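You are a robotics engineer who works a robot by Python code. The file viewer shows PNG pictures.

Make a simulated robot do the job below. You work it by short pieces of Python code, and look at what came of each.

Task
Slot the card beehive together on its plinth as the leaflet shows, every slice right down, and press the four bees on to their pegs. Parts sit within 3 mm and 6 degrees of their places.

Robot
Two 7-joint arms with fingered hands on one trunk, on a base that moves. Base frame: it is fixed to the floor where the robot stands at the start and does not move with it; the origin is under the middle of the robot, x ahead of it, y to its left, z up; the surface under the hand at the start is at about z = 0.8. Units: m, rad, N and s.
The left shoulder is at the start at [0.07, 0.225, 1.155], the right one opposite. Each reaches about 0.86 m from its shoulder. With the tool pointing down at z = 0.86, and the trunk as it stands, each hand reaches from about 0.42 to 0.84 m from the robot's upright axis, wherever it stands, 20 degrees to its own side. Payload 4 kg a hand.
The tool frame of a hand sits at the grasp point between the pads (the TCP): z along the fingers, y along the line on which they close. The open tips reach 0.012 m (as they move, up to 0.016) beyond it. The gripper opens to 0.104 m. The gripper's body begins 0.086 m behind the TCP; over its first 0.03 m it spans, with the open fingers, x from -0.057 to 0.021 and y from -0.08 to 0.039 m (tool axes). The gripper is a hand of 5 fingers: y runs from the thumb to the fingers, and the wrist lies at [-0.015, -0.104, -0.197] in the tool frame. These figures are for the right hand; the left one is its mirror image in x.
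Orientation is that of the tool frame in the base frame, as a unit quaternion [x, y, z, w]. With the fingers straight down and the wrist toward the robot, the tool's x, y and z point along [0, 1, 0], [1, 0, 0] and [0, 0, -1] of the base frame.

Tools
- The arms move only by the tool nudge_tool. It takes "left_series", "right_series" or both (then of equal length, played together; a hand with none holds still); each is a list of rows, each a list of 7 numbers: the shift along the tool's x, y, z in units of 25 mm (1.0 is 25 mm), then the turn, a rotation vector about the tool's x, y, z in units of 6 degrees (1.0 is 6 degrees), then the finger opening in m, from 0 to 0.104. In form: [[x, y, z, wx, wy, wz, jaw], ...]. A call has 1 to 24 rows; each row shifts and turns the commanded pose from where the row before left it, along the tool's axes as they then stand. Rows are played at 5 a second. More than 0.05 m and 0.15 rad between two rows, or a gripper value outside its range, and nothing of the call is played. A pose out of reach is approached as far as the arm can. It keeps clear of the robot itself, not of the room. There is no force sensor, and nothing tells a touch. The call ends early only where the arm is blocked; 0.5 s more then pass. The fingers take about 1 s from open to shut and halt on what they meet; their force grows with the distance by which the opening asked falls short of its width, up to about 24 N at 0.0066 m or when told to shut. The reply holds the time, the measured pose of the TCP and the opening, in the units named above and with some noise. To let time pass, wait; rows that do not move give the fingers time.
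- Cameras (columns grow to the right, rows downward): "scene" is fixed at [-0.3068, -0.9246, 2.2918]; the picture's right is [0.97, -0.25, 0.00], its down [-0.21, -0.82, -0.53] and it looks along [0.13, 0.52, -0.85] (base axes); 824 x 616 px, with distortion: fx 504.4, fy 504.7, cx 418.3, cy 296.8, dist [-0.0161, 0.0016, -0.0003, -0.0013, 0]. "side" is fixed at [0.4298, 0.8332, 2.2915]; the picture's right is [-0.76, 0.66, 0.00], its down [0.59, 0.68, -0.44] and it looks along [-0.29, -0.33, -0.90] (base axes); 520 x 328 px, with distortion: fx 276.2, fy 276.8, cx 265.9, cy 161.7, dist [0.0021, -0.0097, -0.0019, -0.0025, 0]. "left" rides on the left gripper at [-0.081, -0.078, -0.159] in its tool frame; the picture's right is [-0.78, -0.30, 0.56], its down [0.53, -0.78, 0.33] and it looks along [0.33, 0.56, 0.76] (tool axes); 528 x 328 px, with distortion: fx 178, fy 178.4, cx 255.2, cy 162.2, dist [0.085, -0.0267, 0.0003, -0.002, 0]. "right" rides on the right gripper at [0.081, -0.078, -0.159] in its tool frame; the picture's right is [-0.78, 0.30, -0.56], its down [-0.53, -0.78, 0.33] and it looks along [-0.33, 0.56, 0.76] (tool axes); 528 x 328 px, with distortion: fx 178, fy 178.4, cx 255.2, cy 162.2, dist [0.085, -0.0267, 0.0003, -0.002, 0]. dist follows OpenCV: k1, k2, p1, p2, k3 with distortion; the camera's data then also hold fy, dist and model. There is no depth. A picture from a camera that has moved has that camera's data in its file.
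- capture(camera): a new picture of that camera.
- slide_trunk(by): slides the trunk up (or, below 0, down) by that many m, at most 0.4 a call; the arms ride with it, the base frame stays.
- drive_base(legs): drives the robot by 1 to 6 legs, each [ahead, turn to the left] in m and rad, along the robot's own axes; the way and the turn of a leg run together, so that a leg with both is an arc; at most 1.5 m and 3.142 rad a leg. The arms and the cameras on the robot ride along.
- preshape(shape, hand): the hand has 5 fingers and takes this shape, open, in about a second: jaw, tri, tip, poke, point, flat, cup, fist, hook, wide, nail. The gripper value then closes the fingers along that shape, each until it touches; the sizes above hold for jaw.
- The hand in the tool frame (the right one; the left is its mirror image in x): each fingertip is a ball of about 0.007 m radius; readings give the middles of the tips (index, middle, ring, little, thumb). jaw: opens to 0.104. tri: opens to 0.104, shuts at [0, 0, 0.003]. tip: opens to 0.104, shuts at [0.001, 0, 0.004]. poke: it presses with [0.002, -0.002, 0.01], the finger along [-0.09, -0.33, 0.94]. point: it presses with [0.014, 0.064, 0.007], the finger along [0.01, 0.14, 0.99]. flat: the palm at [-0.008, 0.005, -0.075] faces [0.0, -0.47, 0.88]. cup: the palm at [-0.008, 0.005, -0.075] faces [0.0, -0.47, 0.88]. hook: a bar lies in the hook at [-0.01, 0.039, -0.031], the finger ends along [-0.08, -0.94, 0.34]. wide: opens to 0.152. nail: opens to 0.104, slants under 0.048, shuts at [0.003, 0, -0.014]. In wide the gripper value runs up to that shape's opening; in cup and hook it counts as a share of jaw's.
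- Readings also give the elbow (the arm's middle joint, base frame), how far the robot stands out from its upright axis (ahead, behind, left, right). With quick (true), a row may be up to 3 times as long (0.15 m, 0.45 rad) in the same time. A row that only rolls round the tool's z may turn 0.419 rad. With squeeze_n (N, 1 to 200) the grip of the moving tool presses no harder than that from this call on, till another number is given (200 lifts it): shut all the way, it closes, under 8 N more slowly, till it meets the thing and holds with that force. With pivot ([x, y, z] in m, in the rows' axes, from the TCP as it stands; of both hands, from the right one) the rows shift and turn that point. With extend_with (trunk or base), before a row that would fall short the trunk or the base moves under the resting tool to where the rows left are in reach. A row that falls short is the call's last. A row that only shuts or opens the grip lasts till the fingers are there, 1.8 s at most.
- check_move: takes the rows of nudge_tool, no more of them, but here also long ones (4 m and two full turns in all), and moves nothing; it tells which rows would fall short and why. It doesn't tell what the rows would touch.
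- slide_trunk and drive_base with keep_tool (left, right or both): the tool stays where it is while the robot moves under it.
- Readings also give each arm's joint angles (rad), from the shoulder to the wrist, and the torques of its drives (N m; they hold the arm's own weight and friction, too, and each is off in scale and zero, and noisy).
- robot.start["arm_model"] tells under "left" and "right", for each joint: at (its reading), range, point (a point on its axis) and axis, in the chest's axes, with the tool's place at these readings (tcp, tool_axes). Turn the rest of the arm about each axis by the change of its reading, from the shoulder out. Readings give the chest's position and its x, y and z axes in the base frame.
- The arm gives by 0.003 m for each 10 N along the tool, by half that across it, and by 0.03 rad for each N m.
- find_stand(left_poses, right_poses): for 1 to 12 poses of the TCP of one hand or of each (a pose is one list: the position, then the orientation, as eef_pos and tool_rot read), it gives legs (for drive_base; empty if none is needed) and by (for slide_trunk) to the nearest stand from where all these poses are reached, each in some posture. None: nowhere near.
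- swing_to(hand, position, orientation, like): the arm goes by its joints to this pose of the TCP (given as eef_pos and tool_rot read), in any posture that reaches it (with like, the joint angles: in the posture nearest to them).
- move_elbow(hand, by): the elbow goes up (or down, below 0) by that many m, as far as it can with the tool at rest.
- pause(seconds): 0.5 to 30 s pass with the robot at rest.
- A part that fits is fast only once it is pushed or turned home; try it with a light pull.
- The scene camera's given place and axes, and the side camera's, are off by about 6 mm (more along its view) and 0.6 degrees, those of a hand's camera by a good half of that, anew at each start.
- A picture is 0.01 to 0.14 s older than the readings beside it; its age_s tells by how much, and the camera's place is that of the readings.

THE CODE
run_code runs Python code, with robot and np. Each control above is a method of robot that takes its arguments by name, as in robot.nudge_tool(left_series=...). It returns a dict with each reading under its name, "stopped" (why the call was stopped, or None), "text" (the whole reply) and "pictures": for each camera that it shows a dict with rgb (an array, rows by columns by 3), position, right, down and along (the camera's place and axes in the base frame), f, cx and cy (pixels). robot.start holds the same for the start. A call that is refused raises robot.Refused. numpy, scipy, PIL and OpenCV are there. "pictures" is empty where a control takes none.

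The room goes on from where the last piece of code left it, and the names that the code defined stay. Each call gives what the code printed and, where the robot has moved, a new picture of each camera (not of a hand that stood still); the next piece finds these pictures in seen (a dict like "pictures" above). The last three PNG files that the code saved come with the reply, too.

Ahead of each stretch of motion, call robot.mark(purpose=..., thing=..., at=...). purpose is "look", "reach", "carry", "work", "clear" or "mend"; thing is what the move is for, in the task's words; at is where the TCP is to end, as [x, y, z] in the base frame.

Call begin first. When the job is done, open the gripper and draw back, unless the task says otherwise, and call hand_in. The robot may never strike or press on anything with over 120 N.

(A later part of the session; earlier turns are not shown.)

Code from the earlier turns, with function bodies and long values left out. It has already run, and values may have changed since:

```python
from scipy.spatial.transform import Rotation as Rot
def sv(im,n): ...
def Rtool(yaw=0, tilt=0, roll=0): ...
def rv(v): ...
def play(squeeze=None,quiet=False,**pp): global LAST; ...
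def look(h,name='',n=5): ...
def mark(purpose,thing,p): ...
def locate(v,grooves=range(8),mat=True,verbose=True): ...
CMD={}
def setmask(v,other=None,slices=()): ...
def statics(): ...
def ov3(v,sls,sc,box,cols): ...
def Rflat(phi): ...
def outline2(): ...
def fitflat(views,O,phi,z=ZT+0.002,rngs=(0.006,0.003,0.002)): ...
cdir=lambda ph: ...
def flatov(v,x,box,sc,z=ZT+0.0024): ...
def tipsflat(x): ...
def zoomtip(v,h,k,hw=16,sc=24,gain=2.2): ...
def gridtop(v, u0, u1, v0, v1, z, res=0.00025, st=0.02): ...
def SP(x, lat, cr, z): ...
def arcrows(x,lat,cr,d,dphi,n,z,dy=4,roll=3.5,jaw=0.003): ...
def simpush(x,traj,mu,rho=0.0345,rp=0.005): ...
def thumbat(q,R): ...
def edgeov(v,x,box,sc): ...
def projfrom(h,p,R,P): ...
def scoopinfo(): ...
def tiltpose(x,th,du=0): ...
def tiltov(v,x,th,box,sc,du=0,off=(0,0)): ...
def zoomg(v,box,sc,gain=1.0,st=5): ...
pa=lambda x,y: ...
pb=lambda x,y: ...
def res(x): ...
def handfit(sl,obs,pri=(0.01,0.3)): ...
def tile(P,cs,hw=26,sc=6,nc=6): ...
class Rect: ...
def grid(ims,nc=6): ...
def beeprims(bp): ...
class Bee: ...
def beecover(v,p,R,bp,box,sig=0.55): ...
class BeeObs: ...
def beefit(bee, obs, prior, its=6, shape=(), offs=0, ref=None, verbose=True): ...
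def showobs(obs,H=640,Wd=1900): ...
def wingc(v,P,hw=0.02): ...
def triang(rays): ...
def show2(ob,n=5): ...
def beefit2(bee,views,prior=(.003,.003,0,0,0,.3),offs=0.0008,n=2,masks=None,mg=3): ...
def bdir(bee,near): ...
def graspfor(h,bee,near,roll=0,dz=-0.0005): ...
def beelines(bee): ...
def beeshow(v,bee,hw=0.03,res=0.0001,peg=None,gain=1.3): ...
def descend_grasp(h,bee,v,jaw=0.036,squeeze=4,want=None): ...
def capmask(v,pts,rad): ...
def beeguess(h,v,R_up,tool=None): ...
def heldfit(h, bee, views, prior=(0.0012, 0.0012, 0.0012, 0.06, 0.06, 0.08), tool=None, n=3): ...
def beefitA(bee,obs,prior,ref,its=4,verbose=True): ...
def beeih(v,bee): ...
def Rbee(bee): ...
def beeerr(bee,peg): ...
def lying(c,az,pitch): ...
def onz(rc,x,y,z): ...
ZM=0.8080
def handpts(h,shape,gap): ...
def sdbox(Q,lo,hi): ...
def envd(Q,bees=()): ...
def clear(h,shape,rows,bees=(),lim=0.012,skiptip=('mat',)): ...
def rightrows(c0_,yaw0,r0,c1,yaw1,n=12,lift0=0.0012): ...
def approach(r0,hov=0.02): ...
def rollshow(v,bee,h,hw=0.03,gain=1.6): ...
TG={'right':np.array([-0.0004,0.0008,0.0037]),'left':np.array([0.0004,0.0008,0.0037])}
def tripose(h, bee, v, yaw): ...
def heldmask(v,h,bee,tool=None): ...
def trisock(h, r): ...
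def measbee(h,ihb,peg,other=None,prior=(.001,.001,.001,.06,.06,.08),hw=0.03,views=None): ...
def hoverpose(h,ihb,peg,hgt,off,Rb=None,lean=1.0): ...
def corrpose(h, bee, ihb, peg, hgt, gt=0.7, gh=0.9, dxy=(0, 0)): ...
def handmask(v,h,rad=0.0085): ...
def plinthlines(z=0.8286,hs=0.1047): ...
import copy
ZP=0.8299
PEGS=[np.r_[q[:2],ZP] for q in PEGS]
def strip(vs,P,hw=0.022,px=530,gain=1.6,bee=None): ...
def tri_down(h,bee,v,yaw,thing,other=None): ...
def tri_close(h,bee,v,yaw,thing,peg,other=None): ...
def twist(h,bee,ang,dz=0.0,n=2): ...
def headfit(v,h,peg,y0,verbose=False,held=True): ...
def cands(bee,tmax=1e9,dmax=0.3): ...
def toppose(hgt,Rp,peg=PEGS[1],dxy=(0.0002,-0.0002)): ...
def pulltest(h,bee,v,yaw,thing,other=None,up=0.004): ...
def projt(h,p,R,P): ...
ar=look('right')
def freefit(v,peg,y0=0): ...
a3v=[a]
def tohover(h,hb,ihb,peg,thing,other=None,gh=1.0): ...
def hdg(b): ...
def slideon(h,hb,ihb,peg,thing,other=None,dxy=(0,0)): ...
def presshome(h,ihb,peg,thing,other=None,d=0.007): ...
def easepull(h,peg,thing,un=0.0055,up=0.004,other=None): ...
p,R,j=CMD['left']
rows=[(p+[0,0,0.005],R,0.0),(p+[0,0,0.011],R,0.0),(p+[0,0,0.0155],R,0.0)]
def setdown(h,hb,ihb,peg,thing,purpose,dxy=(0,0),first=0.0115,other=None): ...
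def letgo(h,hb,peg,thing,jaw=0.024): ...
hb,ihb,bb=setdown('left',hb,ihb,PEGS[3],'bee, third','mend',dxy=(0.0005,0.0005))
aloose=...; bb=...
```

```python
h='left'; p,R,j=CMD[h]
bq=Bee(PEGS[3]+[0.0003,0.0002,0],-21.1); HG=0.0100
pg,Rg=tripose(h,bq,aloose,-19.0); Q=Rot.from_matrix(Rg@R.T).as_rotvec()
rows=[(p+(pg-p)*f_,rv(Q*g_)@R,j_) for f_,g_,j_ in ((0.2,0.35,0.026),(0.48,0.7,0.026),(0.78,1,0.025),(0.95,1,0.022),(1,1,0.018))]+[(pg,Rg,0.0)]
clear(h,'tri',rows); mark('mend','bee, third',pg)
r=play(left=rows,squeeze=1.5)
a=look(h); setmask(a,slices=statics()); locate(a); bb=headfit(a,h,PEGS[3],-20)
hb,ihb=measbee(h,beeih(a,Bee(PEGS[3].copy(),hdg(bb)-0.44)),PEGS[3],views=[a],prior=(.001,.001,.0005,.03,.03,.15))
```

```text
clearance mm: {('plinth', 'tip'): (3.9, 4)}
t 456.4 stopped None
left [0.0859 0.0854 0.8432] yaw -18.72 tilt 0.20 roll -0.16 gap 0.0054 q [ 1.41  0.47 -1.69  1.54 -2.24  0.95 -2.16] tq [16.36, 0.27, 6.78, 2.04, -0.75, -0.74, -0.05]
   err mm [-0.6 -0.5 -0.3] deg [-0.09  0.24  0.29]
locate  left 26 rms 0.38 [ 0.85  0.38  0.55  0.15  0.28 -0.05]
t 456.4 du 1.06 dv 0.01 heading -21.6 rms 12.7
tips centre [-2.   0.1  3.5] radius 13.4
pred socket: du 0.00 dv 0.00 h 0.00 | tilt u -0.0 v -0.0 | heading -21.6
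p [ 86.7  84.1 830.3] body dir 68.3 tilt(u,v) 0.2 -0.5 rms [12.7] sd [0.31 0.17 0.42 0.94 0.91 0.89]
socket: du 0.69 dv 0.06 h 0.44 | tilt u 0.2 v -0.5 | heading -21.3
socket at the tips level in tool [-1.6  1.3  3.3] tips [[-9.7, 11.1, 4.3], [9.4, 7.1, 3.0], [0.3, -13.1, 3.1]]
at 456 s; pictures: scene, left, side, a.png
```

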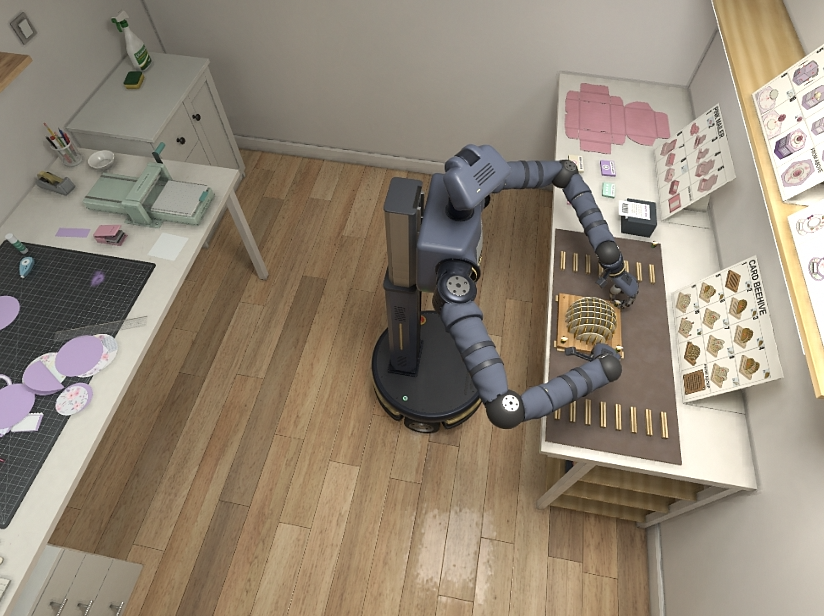

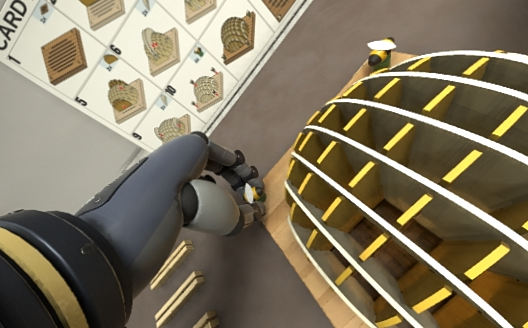

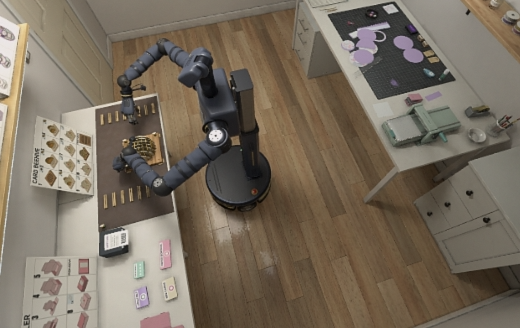

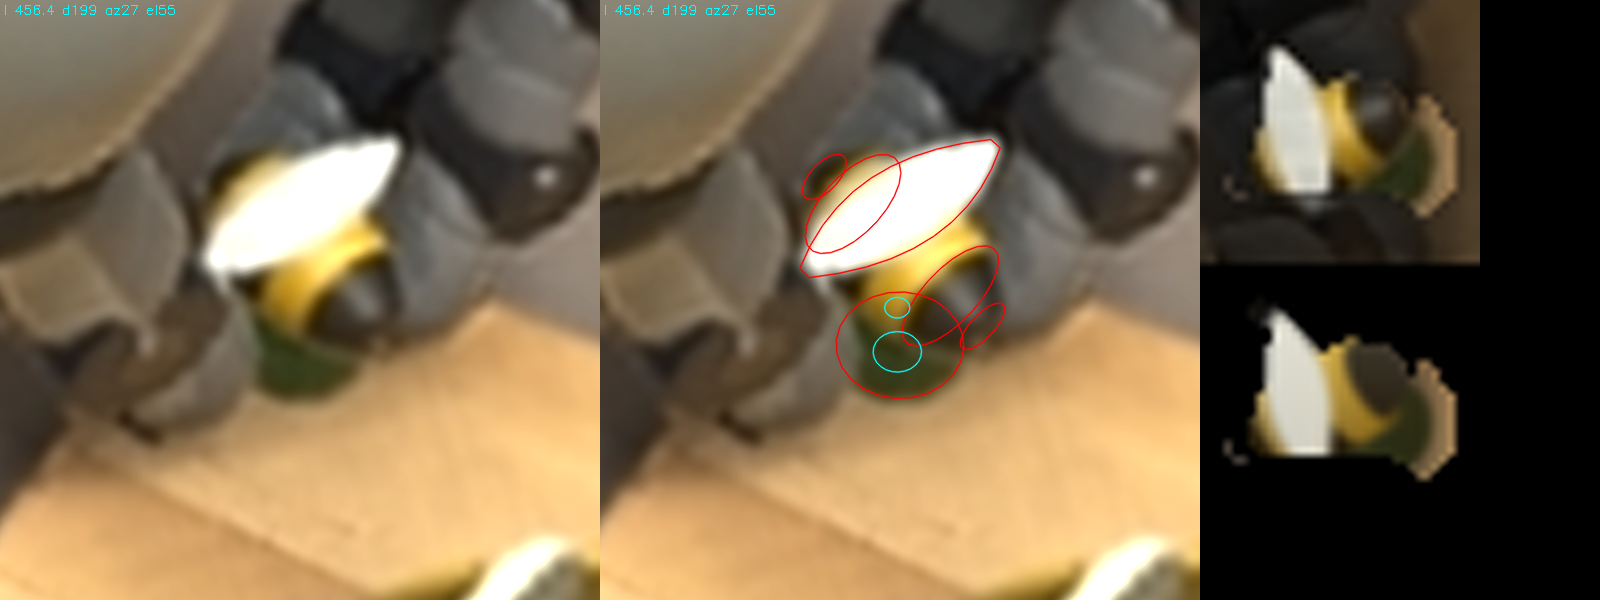

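```python
hbq=copy.copy(hb); hbq.p=PEGS[3]+[0.0004,0,0]
rows=twist('left',hbq,22.0,dz=0.001,n=5)
mark('mend','bee, third',rows[-1][0])
r=play(left=rows,squeeze=1.5)
hb,ihb=measbee('left',ihb,PEGS[3],prior=(.001,.001,.001,.03,.03,.3)); bb=headfit(hb.views[0],'left',PEGS[3],hdg(hb))
```

```text
t 457.8 stopped None
left [0.0861 0.0852 0.8449] yaw 3.32 tilt 0.38 roll -0.15 gap 0.0063 q [ 1.39  0.38 -1.67  1.53 -2.37  1.23 -1.74] tq [17.15, 0.01, 7.12, 2.15, -1.04, -0.52, 0.0]
   err mm [ 0.3 -0.4  0.4] deg [-0.17  0.37  0.32]
locate  left 34 rms 0.29 [ 0.36 -0.18  0.23 -0.15  0.94  0.07]
tips centre [-2.4 -0.4  3. ] radius 13.0
pred socket: du 1.34 dv -0.51 h 1.47 | tilt u 0.5 v -0.4 | heading 0.8
p [ 87.2  84.2 831. ] body dir -87.5 tilt(u,v) 1.0 -4.8 rms [12.5] sd [0.3  0.29 0.52 0.97 1.07 0.81]
socket: du 1.17 dv 0.14 h 1.09 | tilt u 1.1 v -4.8 | heading 2.9
socket at the tips level in tool [-1.7  1.3  3.7] tips [[-7.9, 11.3, 3.3], [9.0, 5.7, 2.5], [0.3, -13.1, 3.1]]
t 457.8 du 1.89 dv -1.19 heading 3.2 rms 14.3
at 458 s; pictures: scene, left, side, a.png
```

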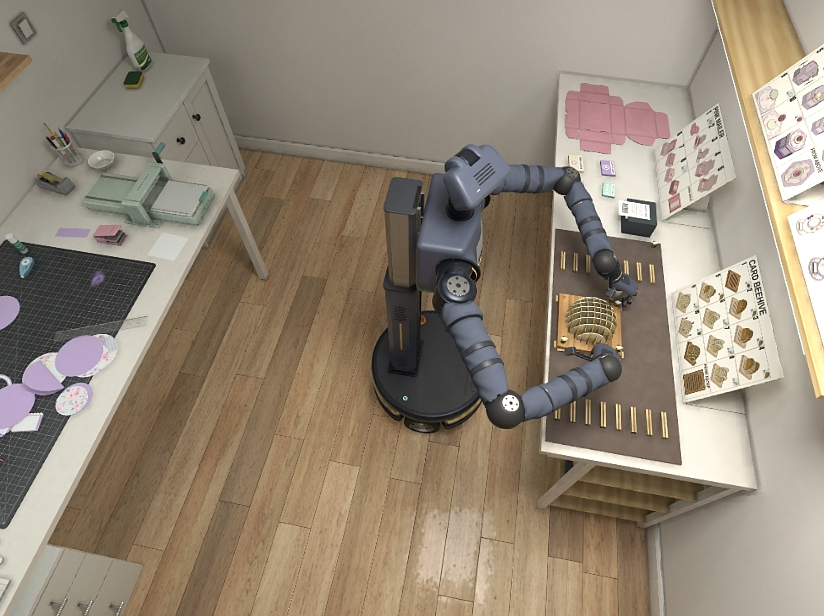

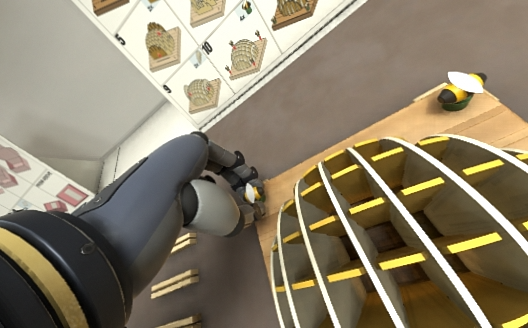

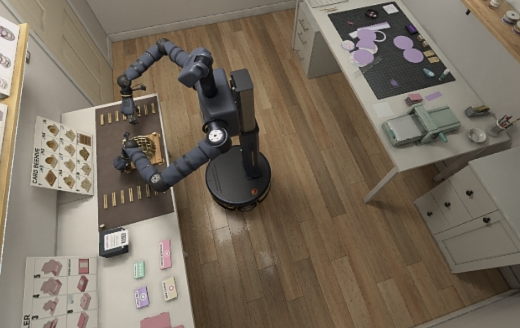

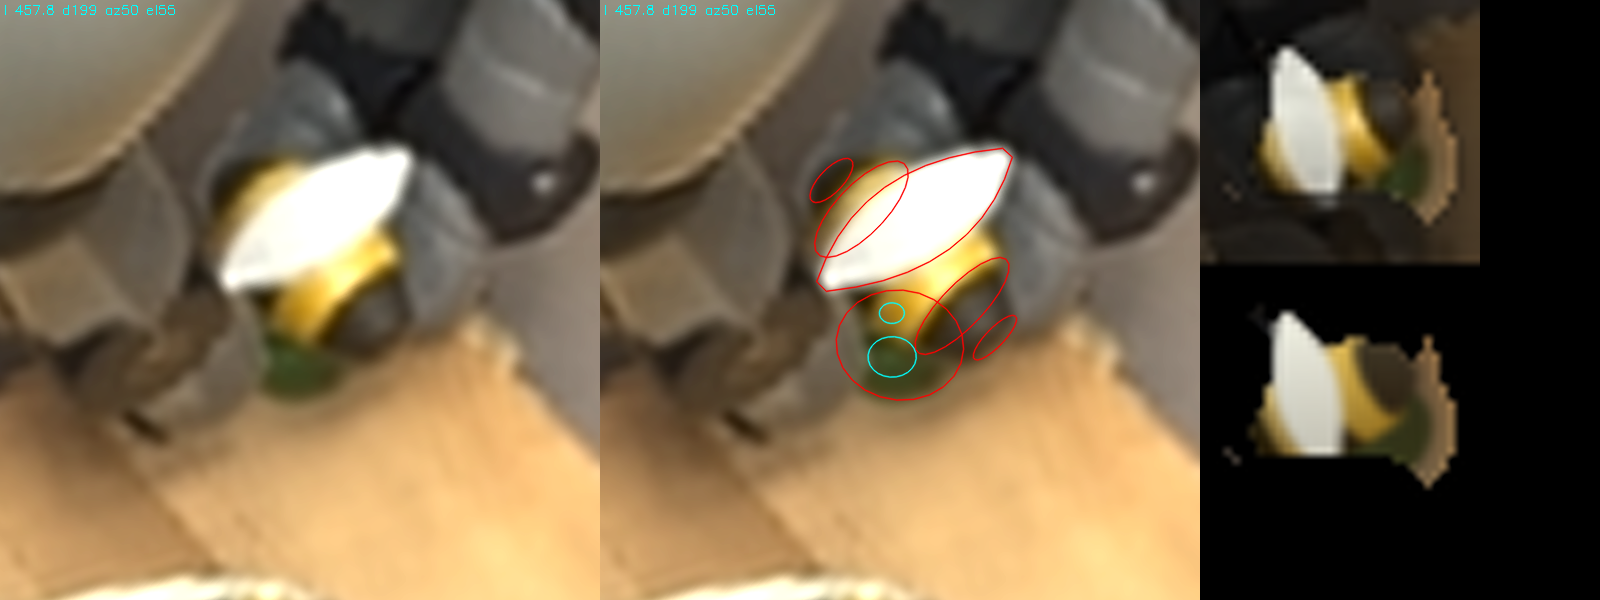

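```python
p,R,j=CMD['left']
p1,R1=corrpose('left',hb,ihb,PEGS[3],-0.0012,gt=1.0,gh=0.7,dxy=(0.0005,0)); Q=Rot.from_matrix(R1@R.T).as_rotvec()
rows=[(p+(p1-p)*[f_,f_,g_],rv(Q*f_)@R,0.0) for f_,g_ in ((0.5,0.1),(1,0.4),(1,1))]
mark('mend','bee, third',p1)
r=play(left=rows,squeeze=1.5)
hb,ihb=measbee('left',ihb,PEGS[3],prior=(.001,.001,.001,.06,.06,.15)); bb=headfit(hb.views[0],'left',PEGS[3],hdg(hb))
```

```text
t 458.7 stopped None
left [0.0853 0.0859 0.8433] yaw 0.92 tilt -0.40 roll -4.80 gap 0.0064 q [ 1.37  0.44 -1.65  1.57 -2.38  1.13 -1.75] tq [16.29, 0.06, 6.39, 2.86, -0.64, -0.57, -0.05]
   err mm [ 0.4 -0.8  1.2] deg [ 0.06  0.33 -0.04]
locate  left 40 rms 0.32 [ 0.71 -0.34  0.24 -0.3   1.27  0.53]
tips centre [-2.4 -0.4  3. ] radius 13.0
pred socket: du 0.83 dv -0.42 h -0.81 | tilt u 0.0 v -0.2 | heading 0.6
p [ 86.6  84.1 830.1] body dir -88.4 tilt(u,v) 1.0 -0.8 rms [13.6] sd [0.3  0.23 0.48 0.94 1.15 0.83]
socket: du 0.58 dv 0.06 h 0.16 | tilt u 1.0 v -0.8 | heading 2.1
socket at the tips level in tool [-1.4  1.2  2.7] tips [[-7.9, 11.3, 3.3], [9.0, 5.7, 2.5], [0.3, -13.1, 3.1]]
t 458.7 du 0.99 dv -0.16 heading 1.5 rms 13.7
at 459 s; pictures: scene, left, side, a.png
```

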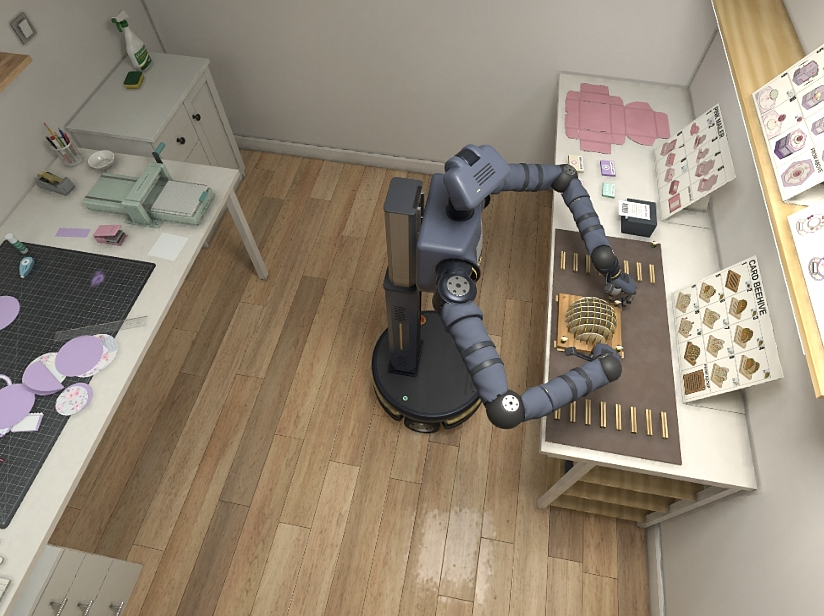

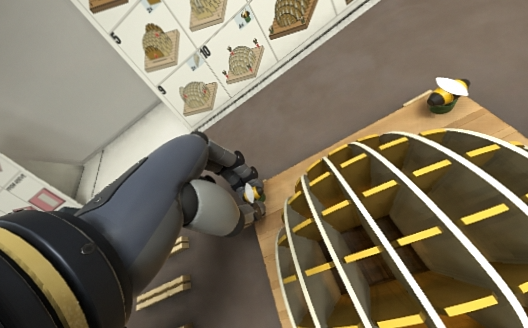

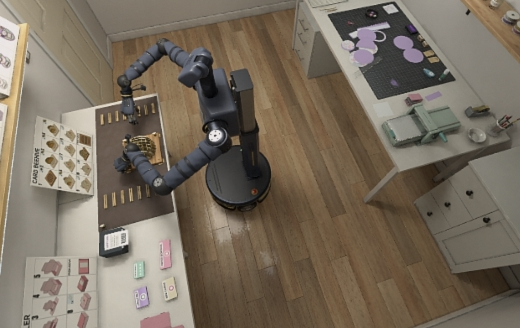

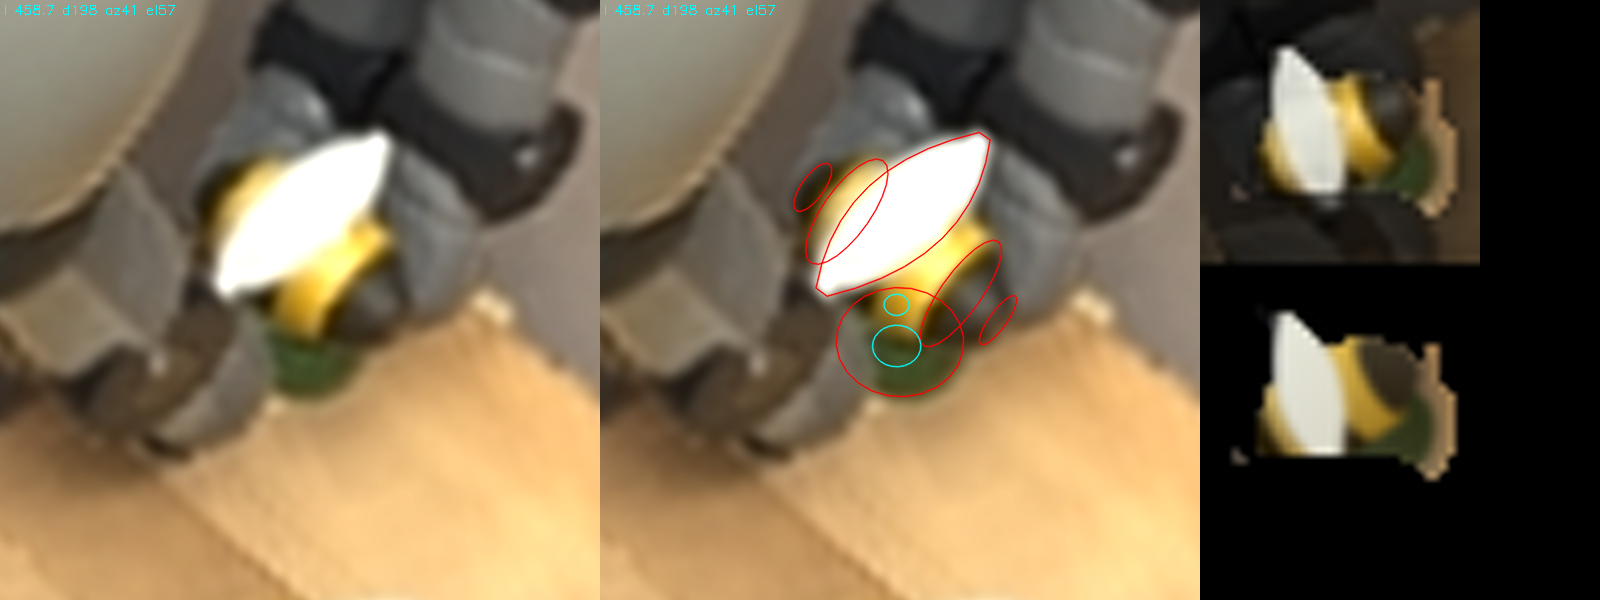

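```python
hb,ihb,bb=presshome('left',ihb,PEGS[3],'bee, third',d=0.0062)
if abs(hdg(hb)+hdg(bb))/2<4:
    p,R,j=CMD['left']; off=np.array([-0.0005,-0.0003,-0.0003]); Rp=Rtool(-0.4,0,0); pp=PEGS[3]+[0,0,0.036]-Rp@np.array([0,-0.0005,0.0035])+off
    Q=Rot.from_matrix(Rp@R.T).as_rotvec(); p1=p+[0,0,0.0052]
    rows=[(p+[0,0,0.003],R,0.0),(p1,R,0.0),(p1,R,0.014),(p1+[0,0,0.003],R,0.024),(p1+[0,0,0.012],rv(Q*0.3)@R,0.024),(np.r_[pp[:2],p1[2]+0.021],rv(Q*0.7)@R,0.024),(pp,Rp,0.024)]
    mark('clear','bee, third',pp); play(left=rows,squeeze=1.5)
    a=look('left'); setmask(a,slices=statics()); locate(a); bb=headfit(a,'left',PEGS[3],0,held=False)
    sv(beeshow(a,Bee(PEGS[3].copy(),-0.44),hw=0.025,res=0.0000625,peg=PEGS[3],gain=1.2),'b.png')
```

```text
t 459.9 stopped None
left [0.0844 0.0854 0.8404] yaw 1.08 tilt -0.49 roll -4.86 gap 0.0047 q [ 1.37  0.44 -1.65  1.57 -2.39  1.13 -1.75] tq [13.45, 0.1, 3.77, 2.23, -0.23, -0.45, -0.1]
   err mm [-0.6 -1.3  4.5] deg [-0.    0.24  0.12]
locate  left 40 rms 0.35 [ 0.15  0.36  0.69 -0.15  1.56 -0.36]
tips centre [-2.9  0.5  3.6] radius 12.3
pred socket: du 0.05 dv 0.40 h -0.88 | tilt u 1.0 v -0.6 | heading 2.1
p [ 86.2  84.3 829.4] body dir 89.5 tilt(u,v) 1.7 -0.5 rms [12.4] sd [0.37 0.29 0.6  1.01 1.15 0.88]
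socket: du 0.18 dv 0.28 h -0.53 | tilt u 1.7 v -0.5 | heading -0.0
socket at the tips level in tool [-1.5  1.4  2.4] tips [[-8.9, 11.2, 4.5], [8.7, 4.3, 3.3], [0.0, -11.4, 3.1]]
t 459.9 du 0.48 dv -0.15 heading -1.1 rms 12.5
t 462.3 stopped None
left [0.0858 0.0839 0.869 ] yaw -0.34 tilt 0.03 roll 0.16 gap 0.0243 q [ 1.44  0.4  -1.66  1.56 -2.32  1.23 -1.82] tq [17.32, 0.42, 7.07, 2.09, -0.82, -0.42, -0.1]
   err mm [-0.2  0.1 -0.1] deg [0.16 0.03 0.06]
locate  left 44 rms 0.36 [ 0.21 -0.56 -0.15 -0.14  1.21  0.16]
t 462.3 du 0.25 dv -0.03 heading 0.8 rms 10.5
at 462 s; pictures: scene, left, side, a.png, b.png
```

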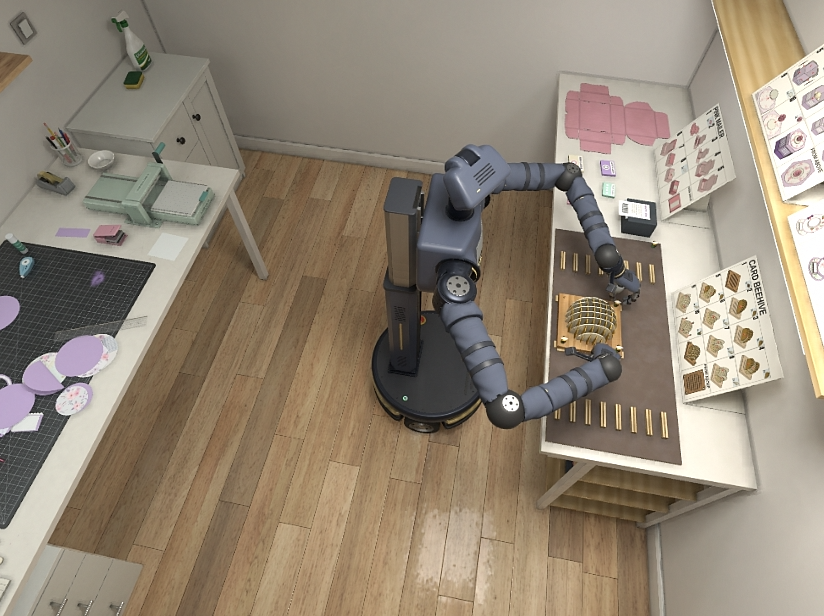

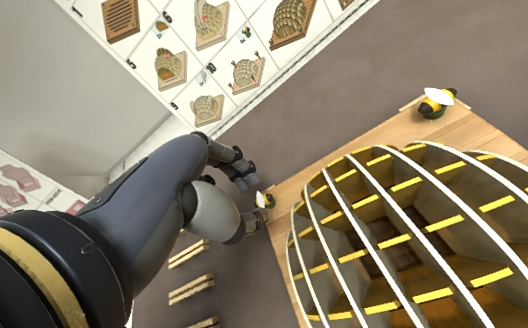

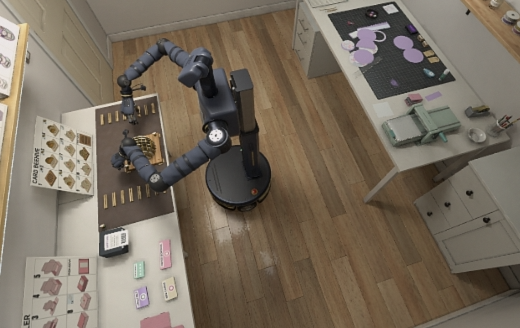

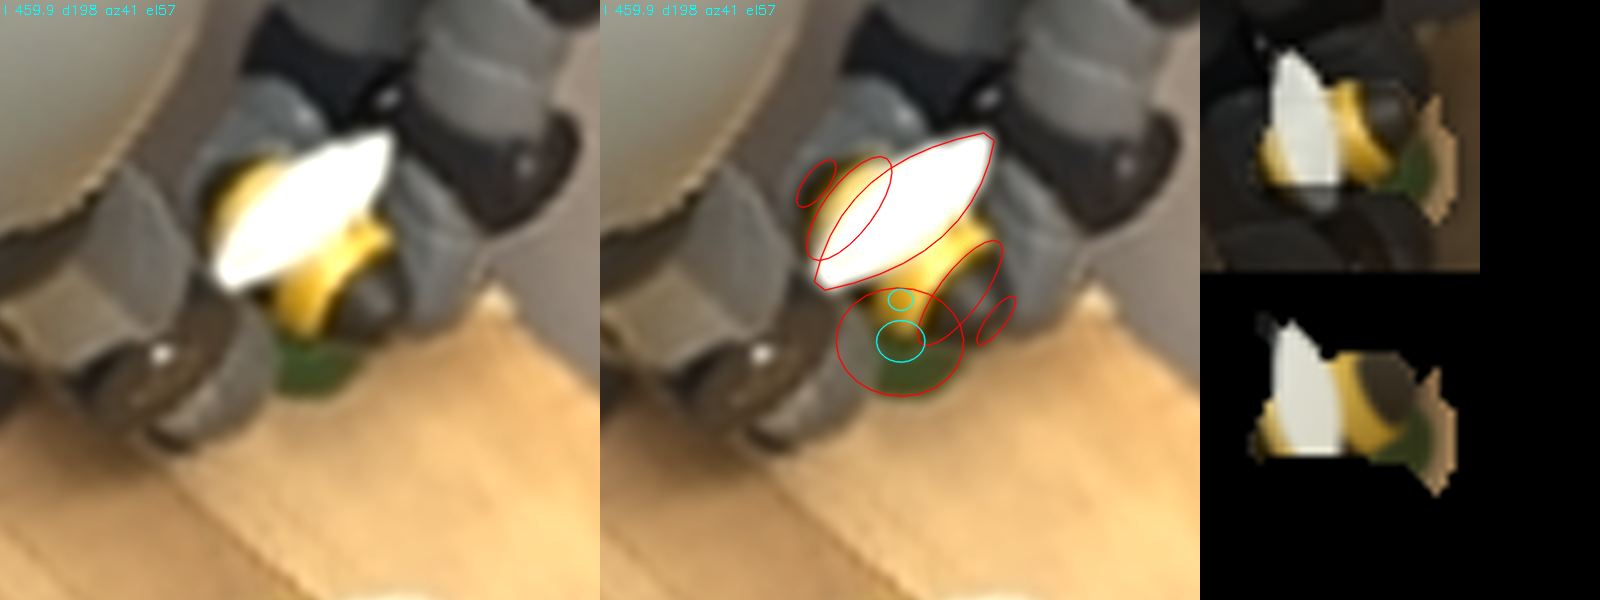

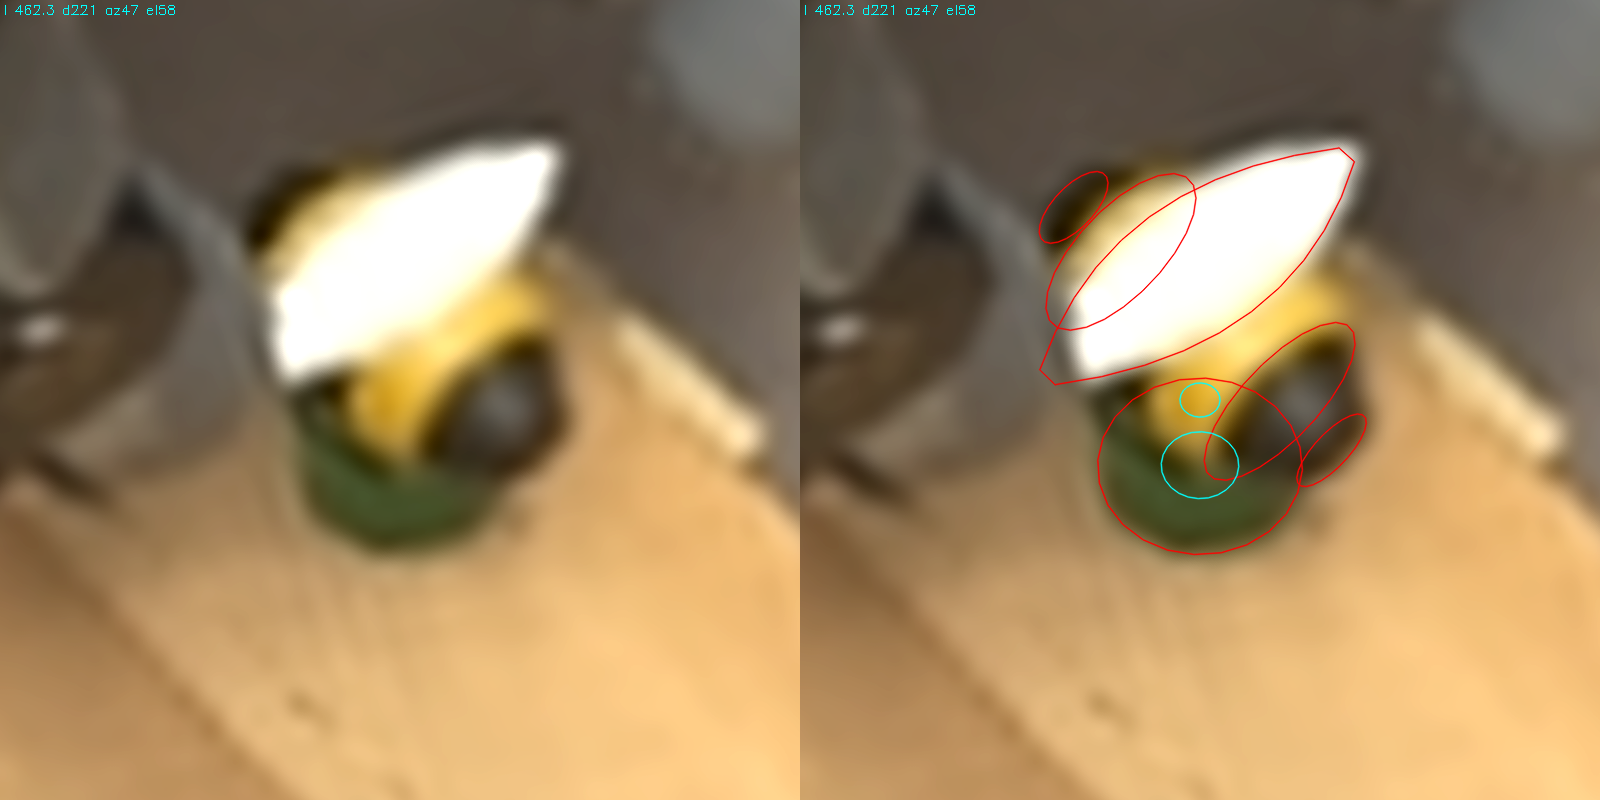

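```python
HG=0.0095; TG['left']=np.array([-0.0003,0.0005,0.0037])
s3_=Bee(PEGS[3].copy(),0.3)
V=pulltest('left',s3_,a,0.0,'bee, third')
```

```text
t 464.7 stopped None
left [0.086  0.085  0.8434] yaw 0.33 tilt 0.25 roll 0.03 gap 0.0063 q [ 1.4   0.39 -1.68  1.54 -2.37  1.19 -1.79] tq [16.25, 0.26, 6.57, 2.5, -0.68, -0.4, -0.09]
   err mm [ 0.5 -0.6  1. ] deg [0.03 0.25 0.33]
locate  left 34 rms 0.36 [ 0.45  0.33 -0.51  0.79  0.88 -0.29]
[[-9.3, 9.1, 5.0], [8.6, 8.1, 3.8], [0.8, -13.1, 3.4]] [0.0861 0.0844 0.8429]
t 464.7 du 0.41 dv 0.16 heading -0.5 rms 13.5
t 465.4 stopped None
left [0.0857 0.0844 0.8442] yaw 0.33 tilt 0.29 roll 0.19 gap 0.0048 q [ 1.4   0.39 -1.68  1.54 -2.36  1.2  -1.79] tq [17.97, 0.39, 8.24, 2.76, -0.8, -0.56, 0.06]
   err mm [ 0.2 -1.1 -2.2] deg [0.19 0.29 0.33]
locate  left 33 rms 0.27 [ 0.73 -0.    0.35 -0.01  0.54  0.16]
[[-10.7, 8.0, 5.0], [7.3, 8.3, 5.1], [0.8, -13.1, 3.4]] [0.086  0.0844 0.8445]
t 465.4 du 0.12 dv 0.07 heading -1.0 rms 11.5
at 465 s; pictures: scene, left, side, a.png
```

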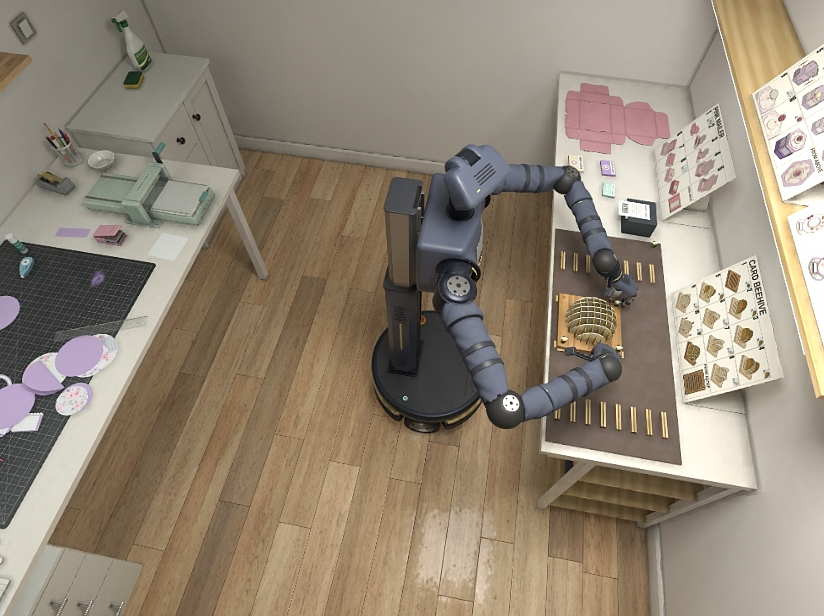

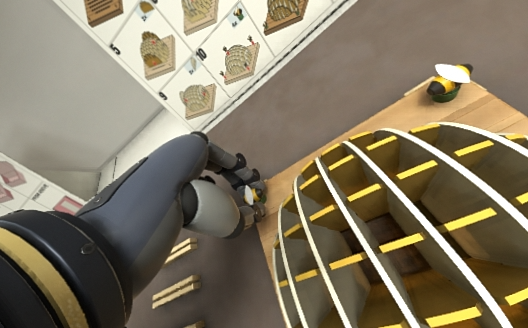

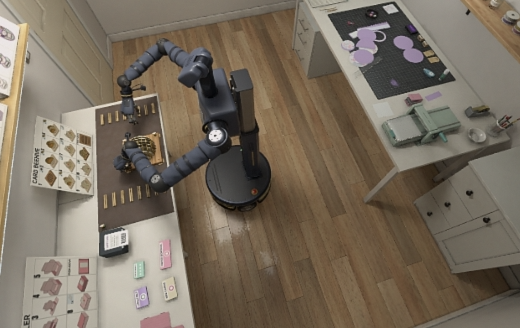

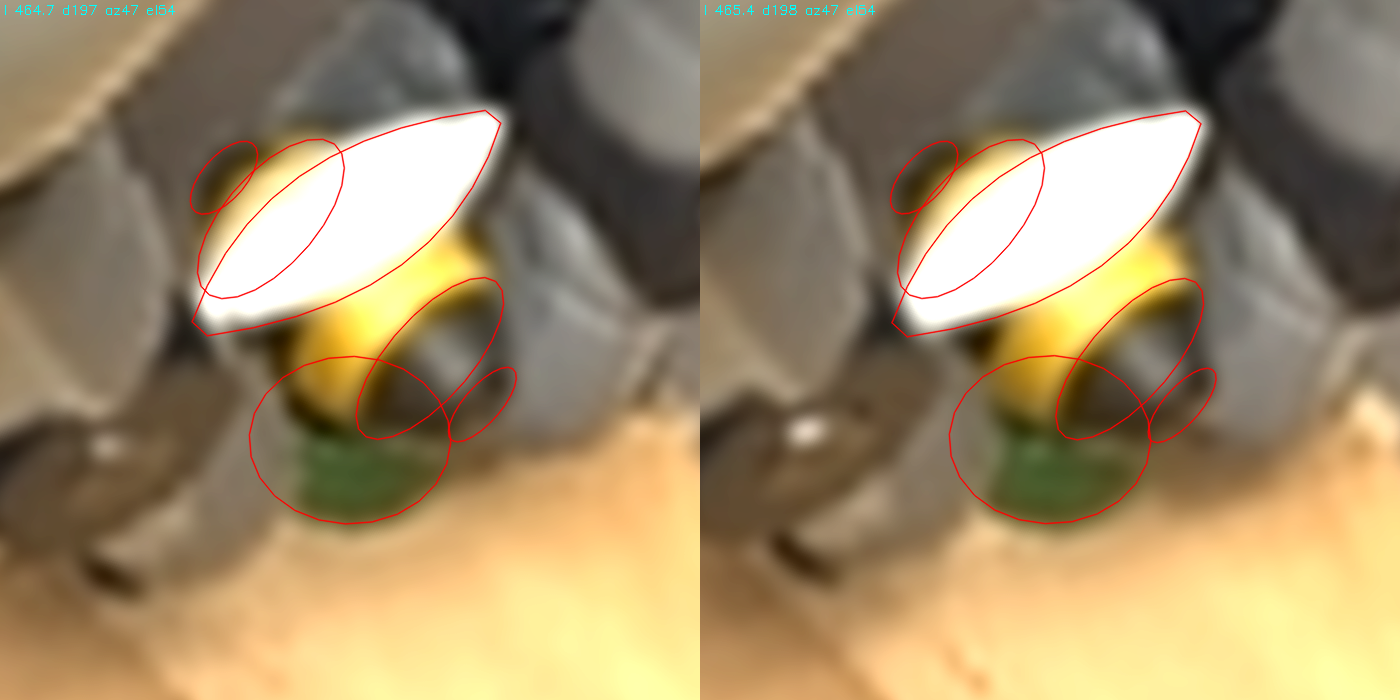

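```python
B3=Bee(np.array([0.246,0.393,ZM]),22)
vws=[a3v[0],a3v[1],ar]
def boxlines(lo,hi):
    c=np.array([[x,y,z] for z in (lo[2],hi[2]) for x,y in ((lo[0],lo[1]),(hi[0],lo[1]),(hi[0],hi[1]),(lo[0],hi[1]))]); E=[(0,1),(1,2),(2,3),(3,0),(4,5),(5,6),(6,7),(7,4),(0,4),(1,5),(2,6),(3,7)]
    return [c[i]+np.linspace(0,1,10)[:,None]*(c[j]-c[i]) for i,j in E]
o=[]
for v in vws:
    P=np.array([0.19,0.45,0.85]); r0=Rect(v,P,0.12,0.12/260,1.3); r1=Rect(v,P,0.12,0.12/260,1.3)
    for q in boxlines([0.085,0.44,ZM],[0.23,0.56,0.905]): r1.line(q,(0,255,255))
    for q in beelines(B3): r1.line(q,closed=True)
    o.append(np.vstack([r0.im,r1.im]))
sv(np.hstack(o),'a.png')
sv(np.vstack([beeshow(v,B3,hw=0.03,res=0.00012) for v in vws]),'b.png')
```

```text
at 465 s; pictures: a.png, b.png
```

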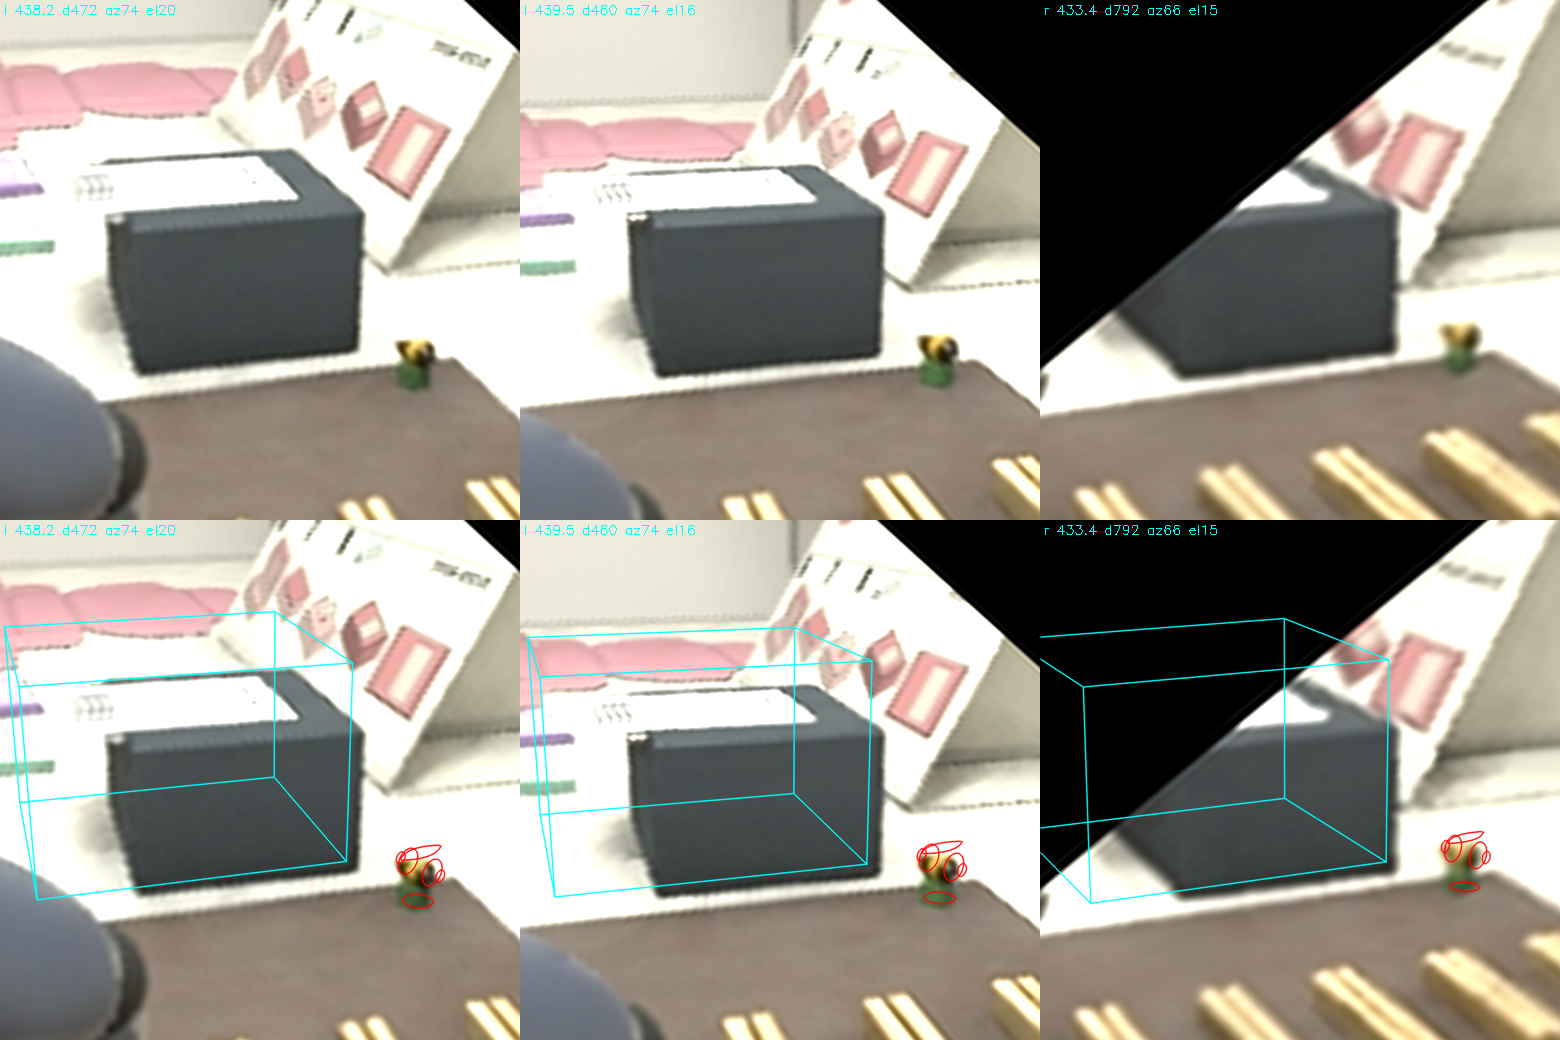

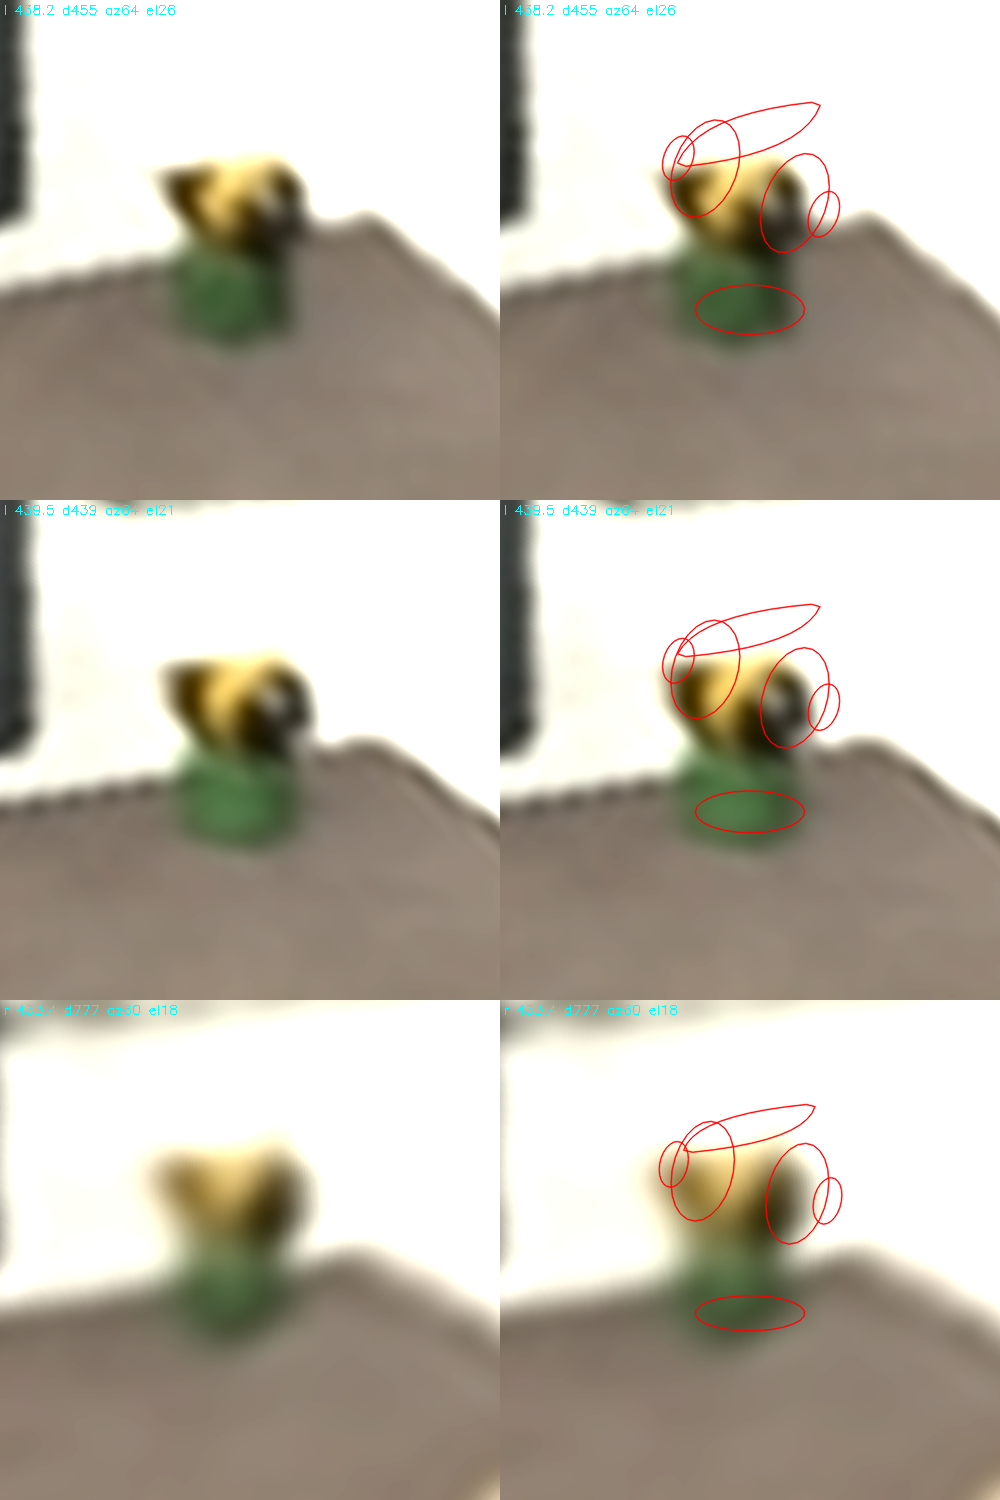

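```python
def ray(v,P,hw,res,x,y):
    r0=Rect(v,P,hw,res,1.0); c=v.cam()[0]; n=r0.im.shape[0]/2; u=r0.u if r0.u[2]>0 else -r0.u
    q=P+(x-n)*res*r0.r-(y-n)*res*u; return c,(q-c)/np.linalg.norm(q-c)
P=np.array([0.19,0.45,0.85])
for v,pts in ((vws[0],dict(br=(358,351),bl=(138,376),tr=(363,213),tl=(130,230),far=(294,150))),(vws[1],dict(br=(360,356),bl=(139,377),tr=(364,212),tl=(132,226),far=(297,166)))):
    g={}
    for k in('br','bl'):
        c,d=ray(v,P,0.12,0.12/260,*pts[k]); g[k]=c+d*(0.8058-c[2])/d[2]
    for k,kb in(('tr','br'),('tl','bl')):
        c,d=ray(v,P,0.12,0.12/260,*pts[k]); g[k]=c+d*np.linalg.norm((g[kb]-c)[:2])/np.linalg.norm(d[:2])
    c,d=ray(v,P,0.12,0.12/260,*pts['far']); g['far']=c+d*(g['tr'][2]-c[2])/d[2]
    print({k:q.round(4).tolist() for k,q in g.items()})
B3=Bee(np.array([0.2432,0.391,ZM]),18)
ob=beefit2(B3,vws[:2],prior=(.003,.003,0,0,0,.2),offs=0.0005)
```

```text
{'br': [0.2333, 0.4329, 0.8058], 'bl': [0.129, 0.4358, 0.8058], 'tr': [0.2332, 0.4329, 0.8743], 'tl': [0.1285, 0.4359, 0.8751], 'far': [0.2378, 0.549, 0.8743]}
{'br': [0.2325, 0.4293, 0.8058], 'bl': [0.1295, 0.4328, 0.8058], 'tr': [0.2324, 0.4294, 0.8747], 'tl': [0.1288, 0.4328, 0.8746], 'far': [0.2377, 0.5423, 0.8747]}
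p [243.1 390.9 808. ] body dir -86.3 tilt(u,v) 0.0 0.0 | its 5 rms [26.3, 24.5] sd [ 0.4   0.58 19.41]
at 465 s; pictures: none, as the robot has not moved
```

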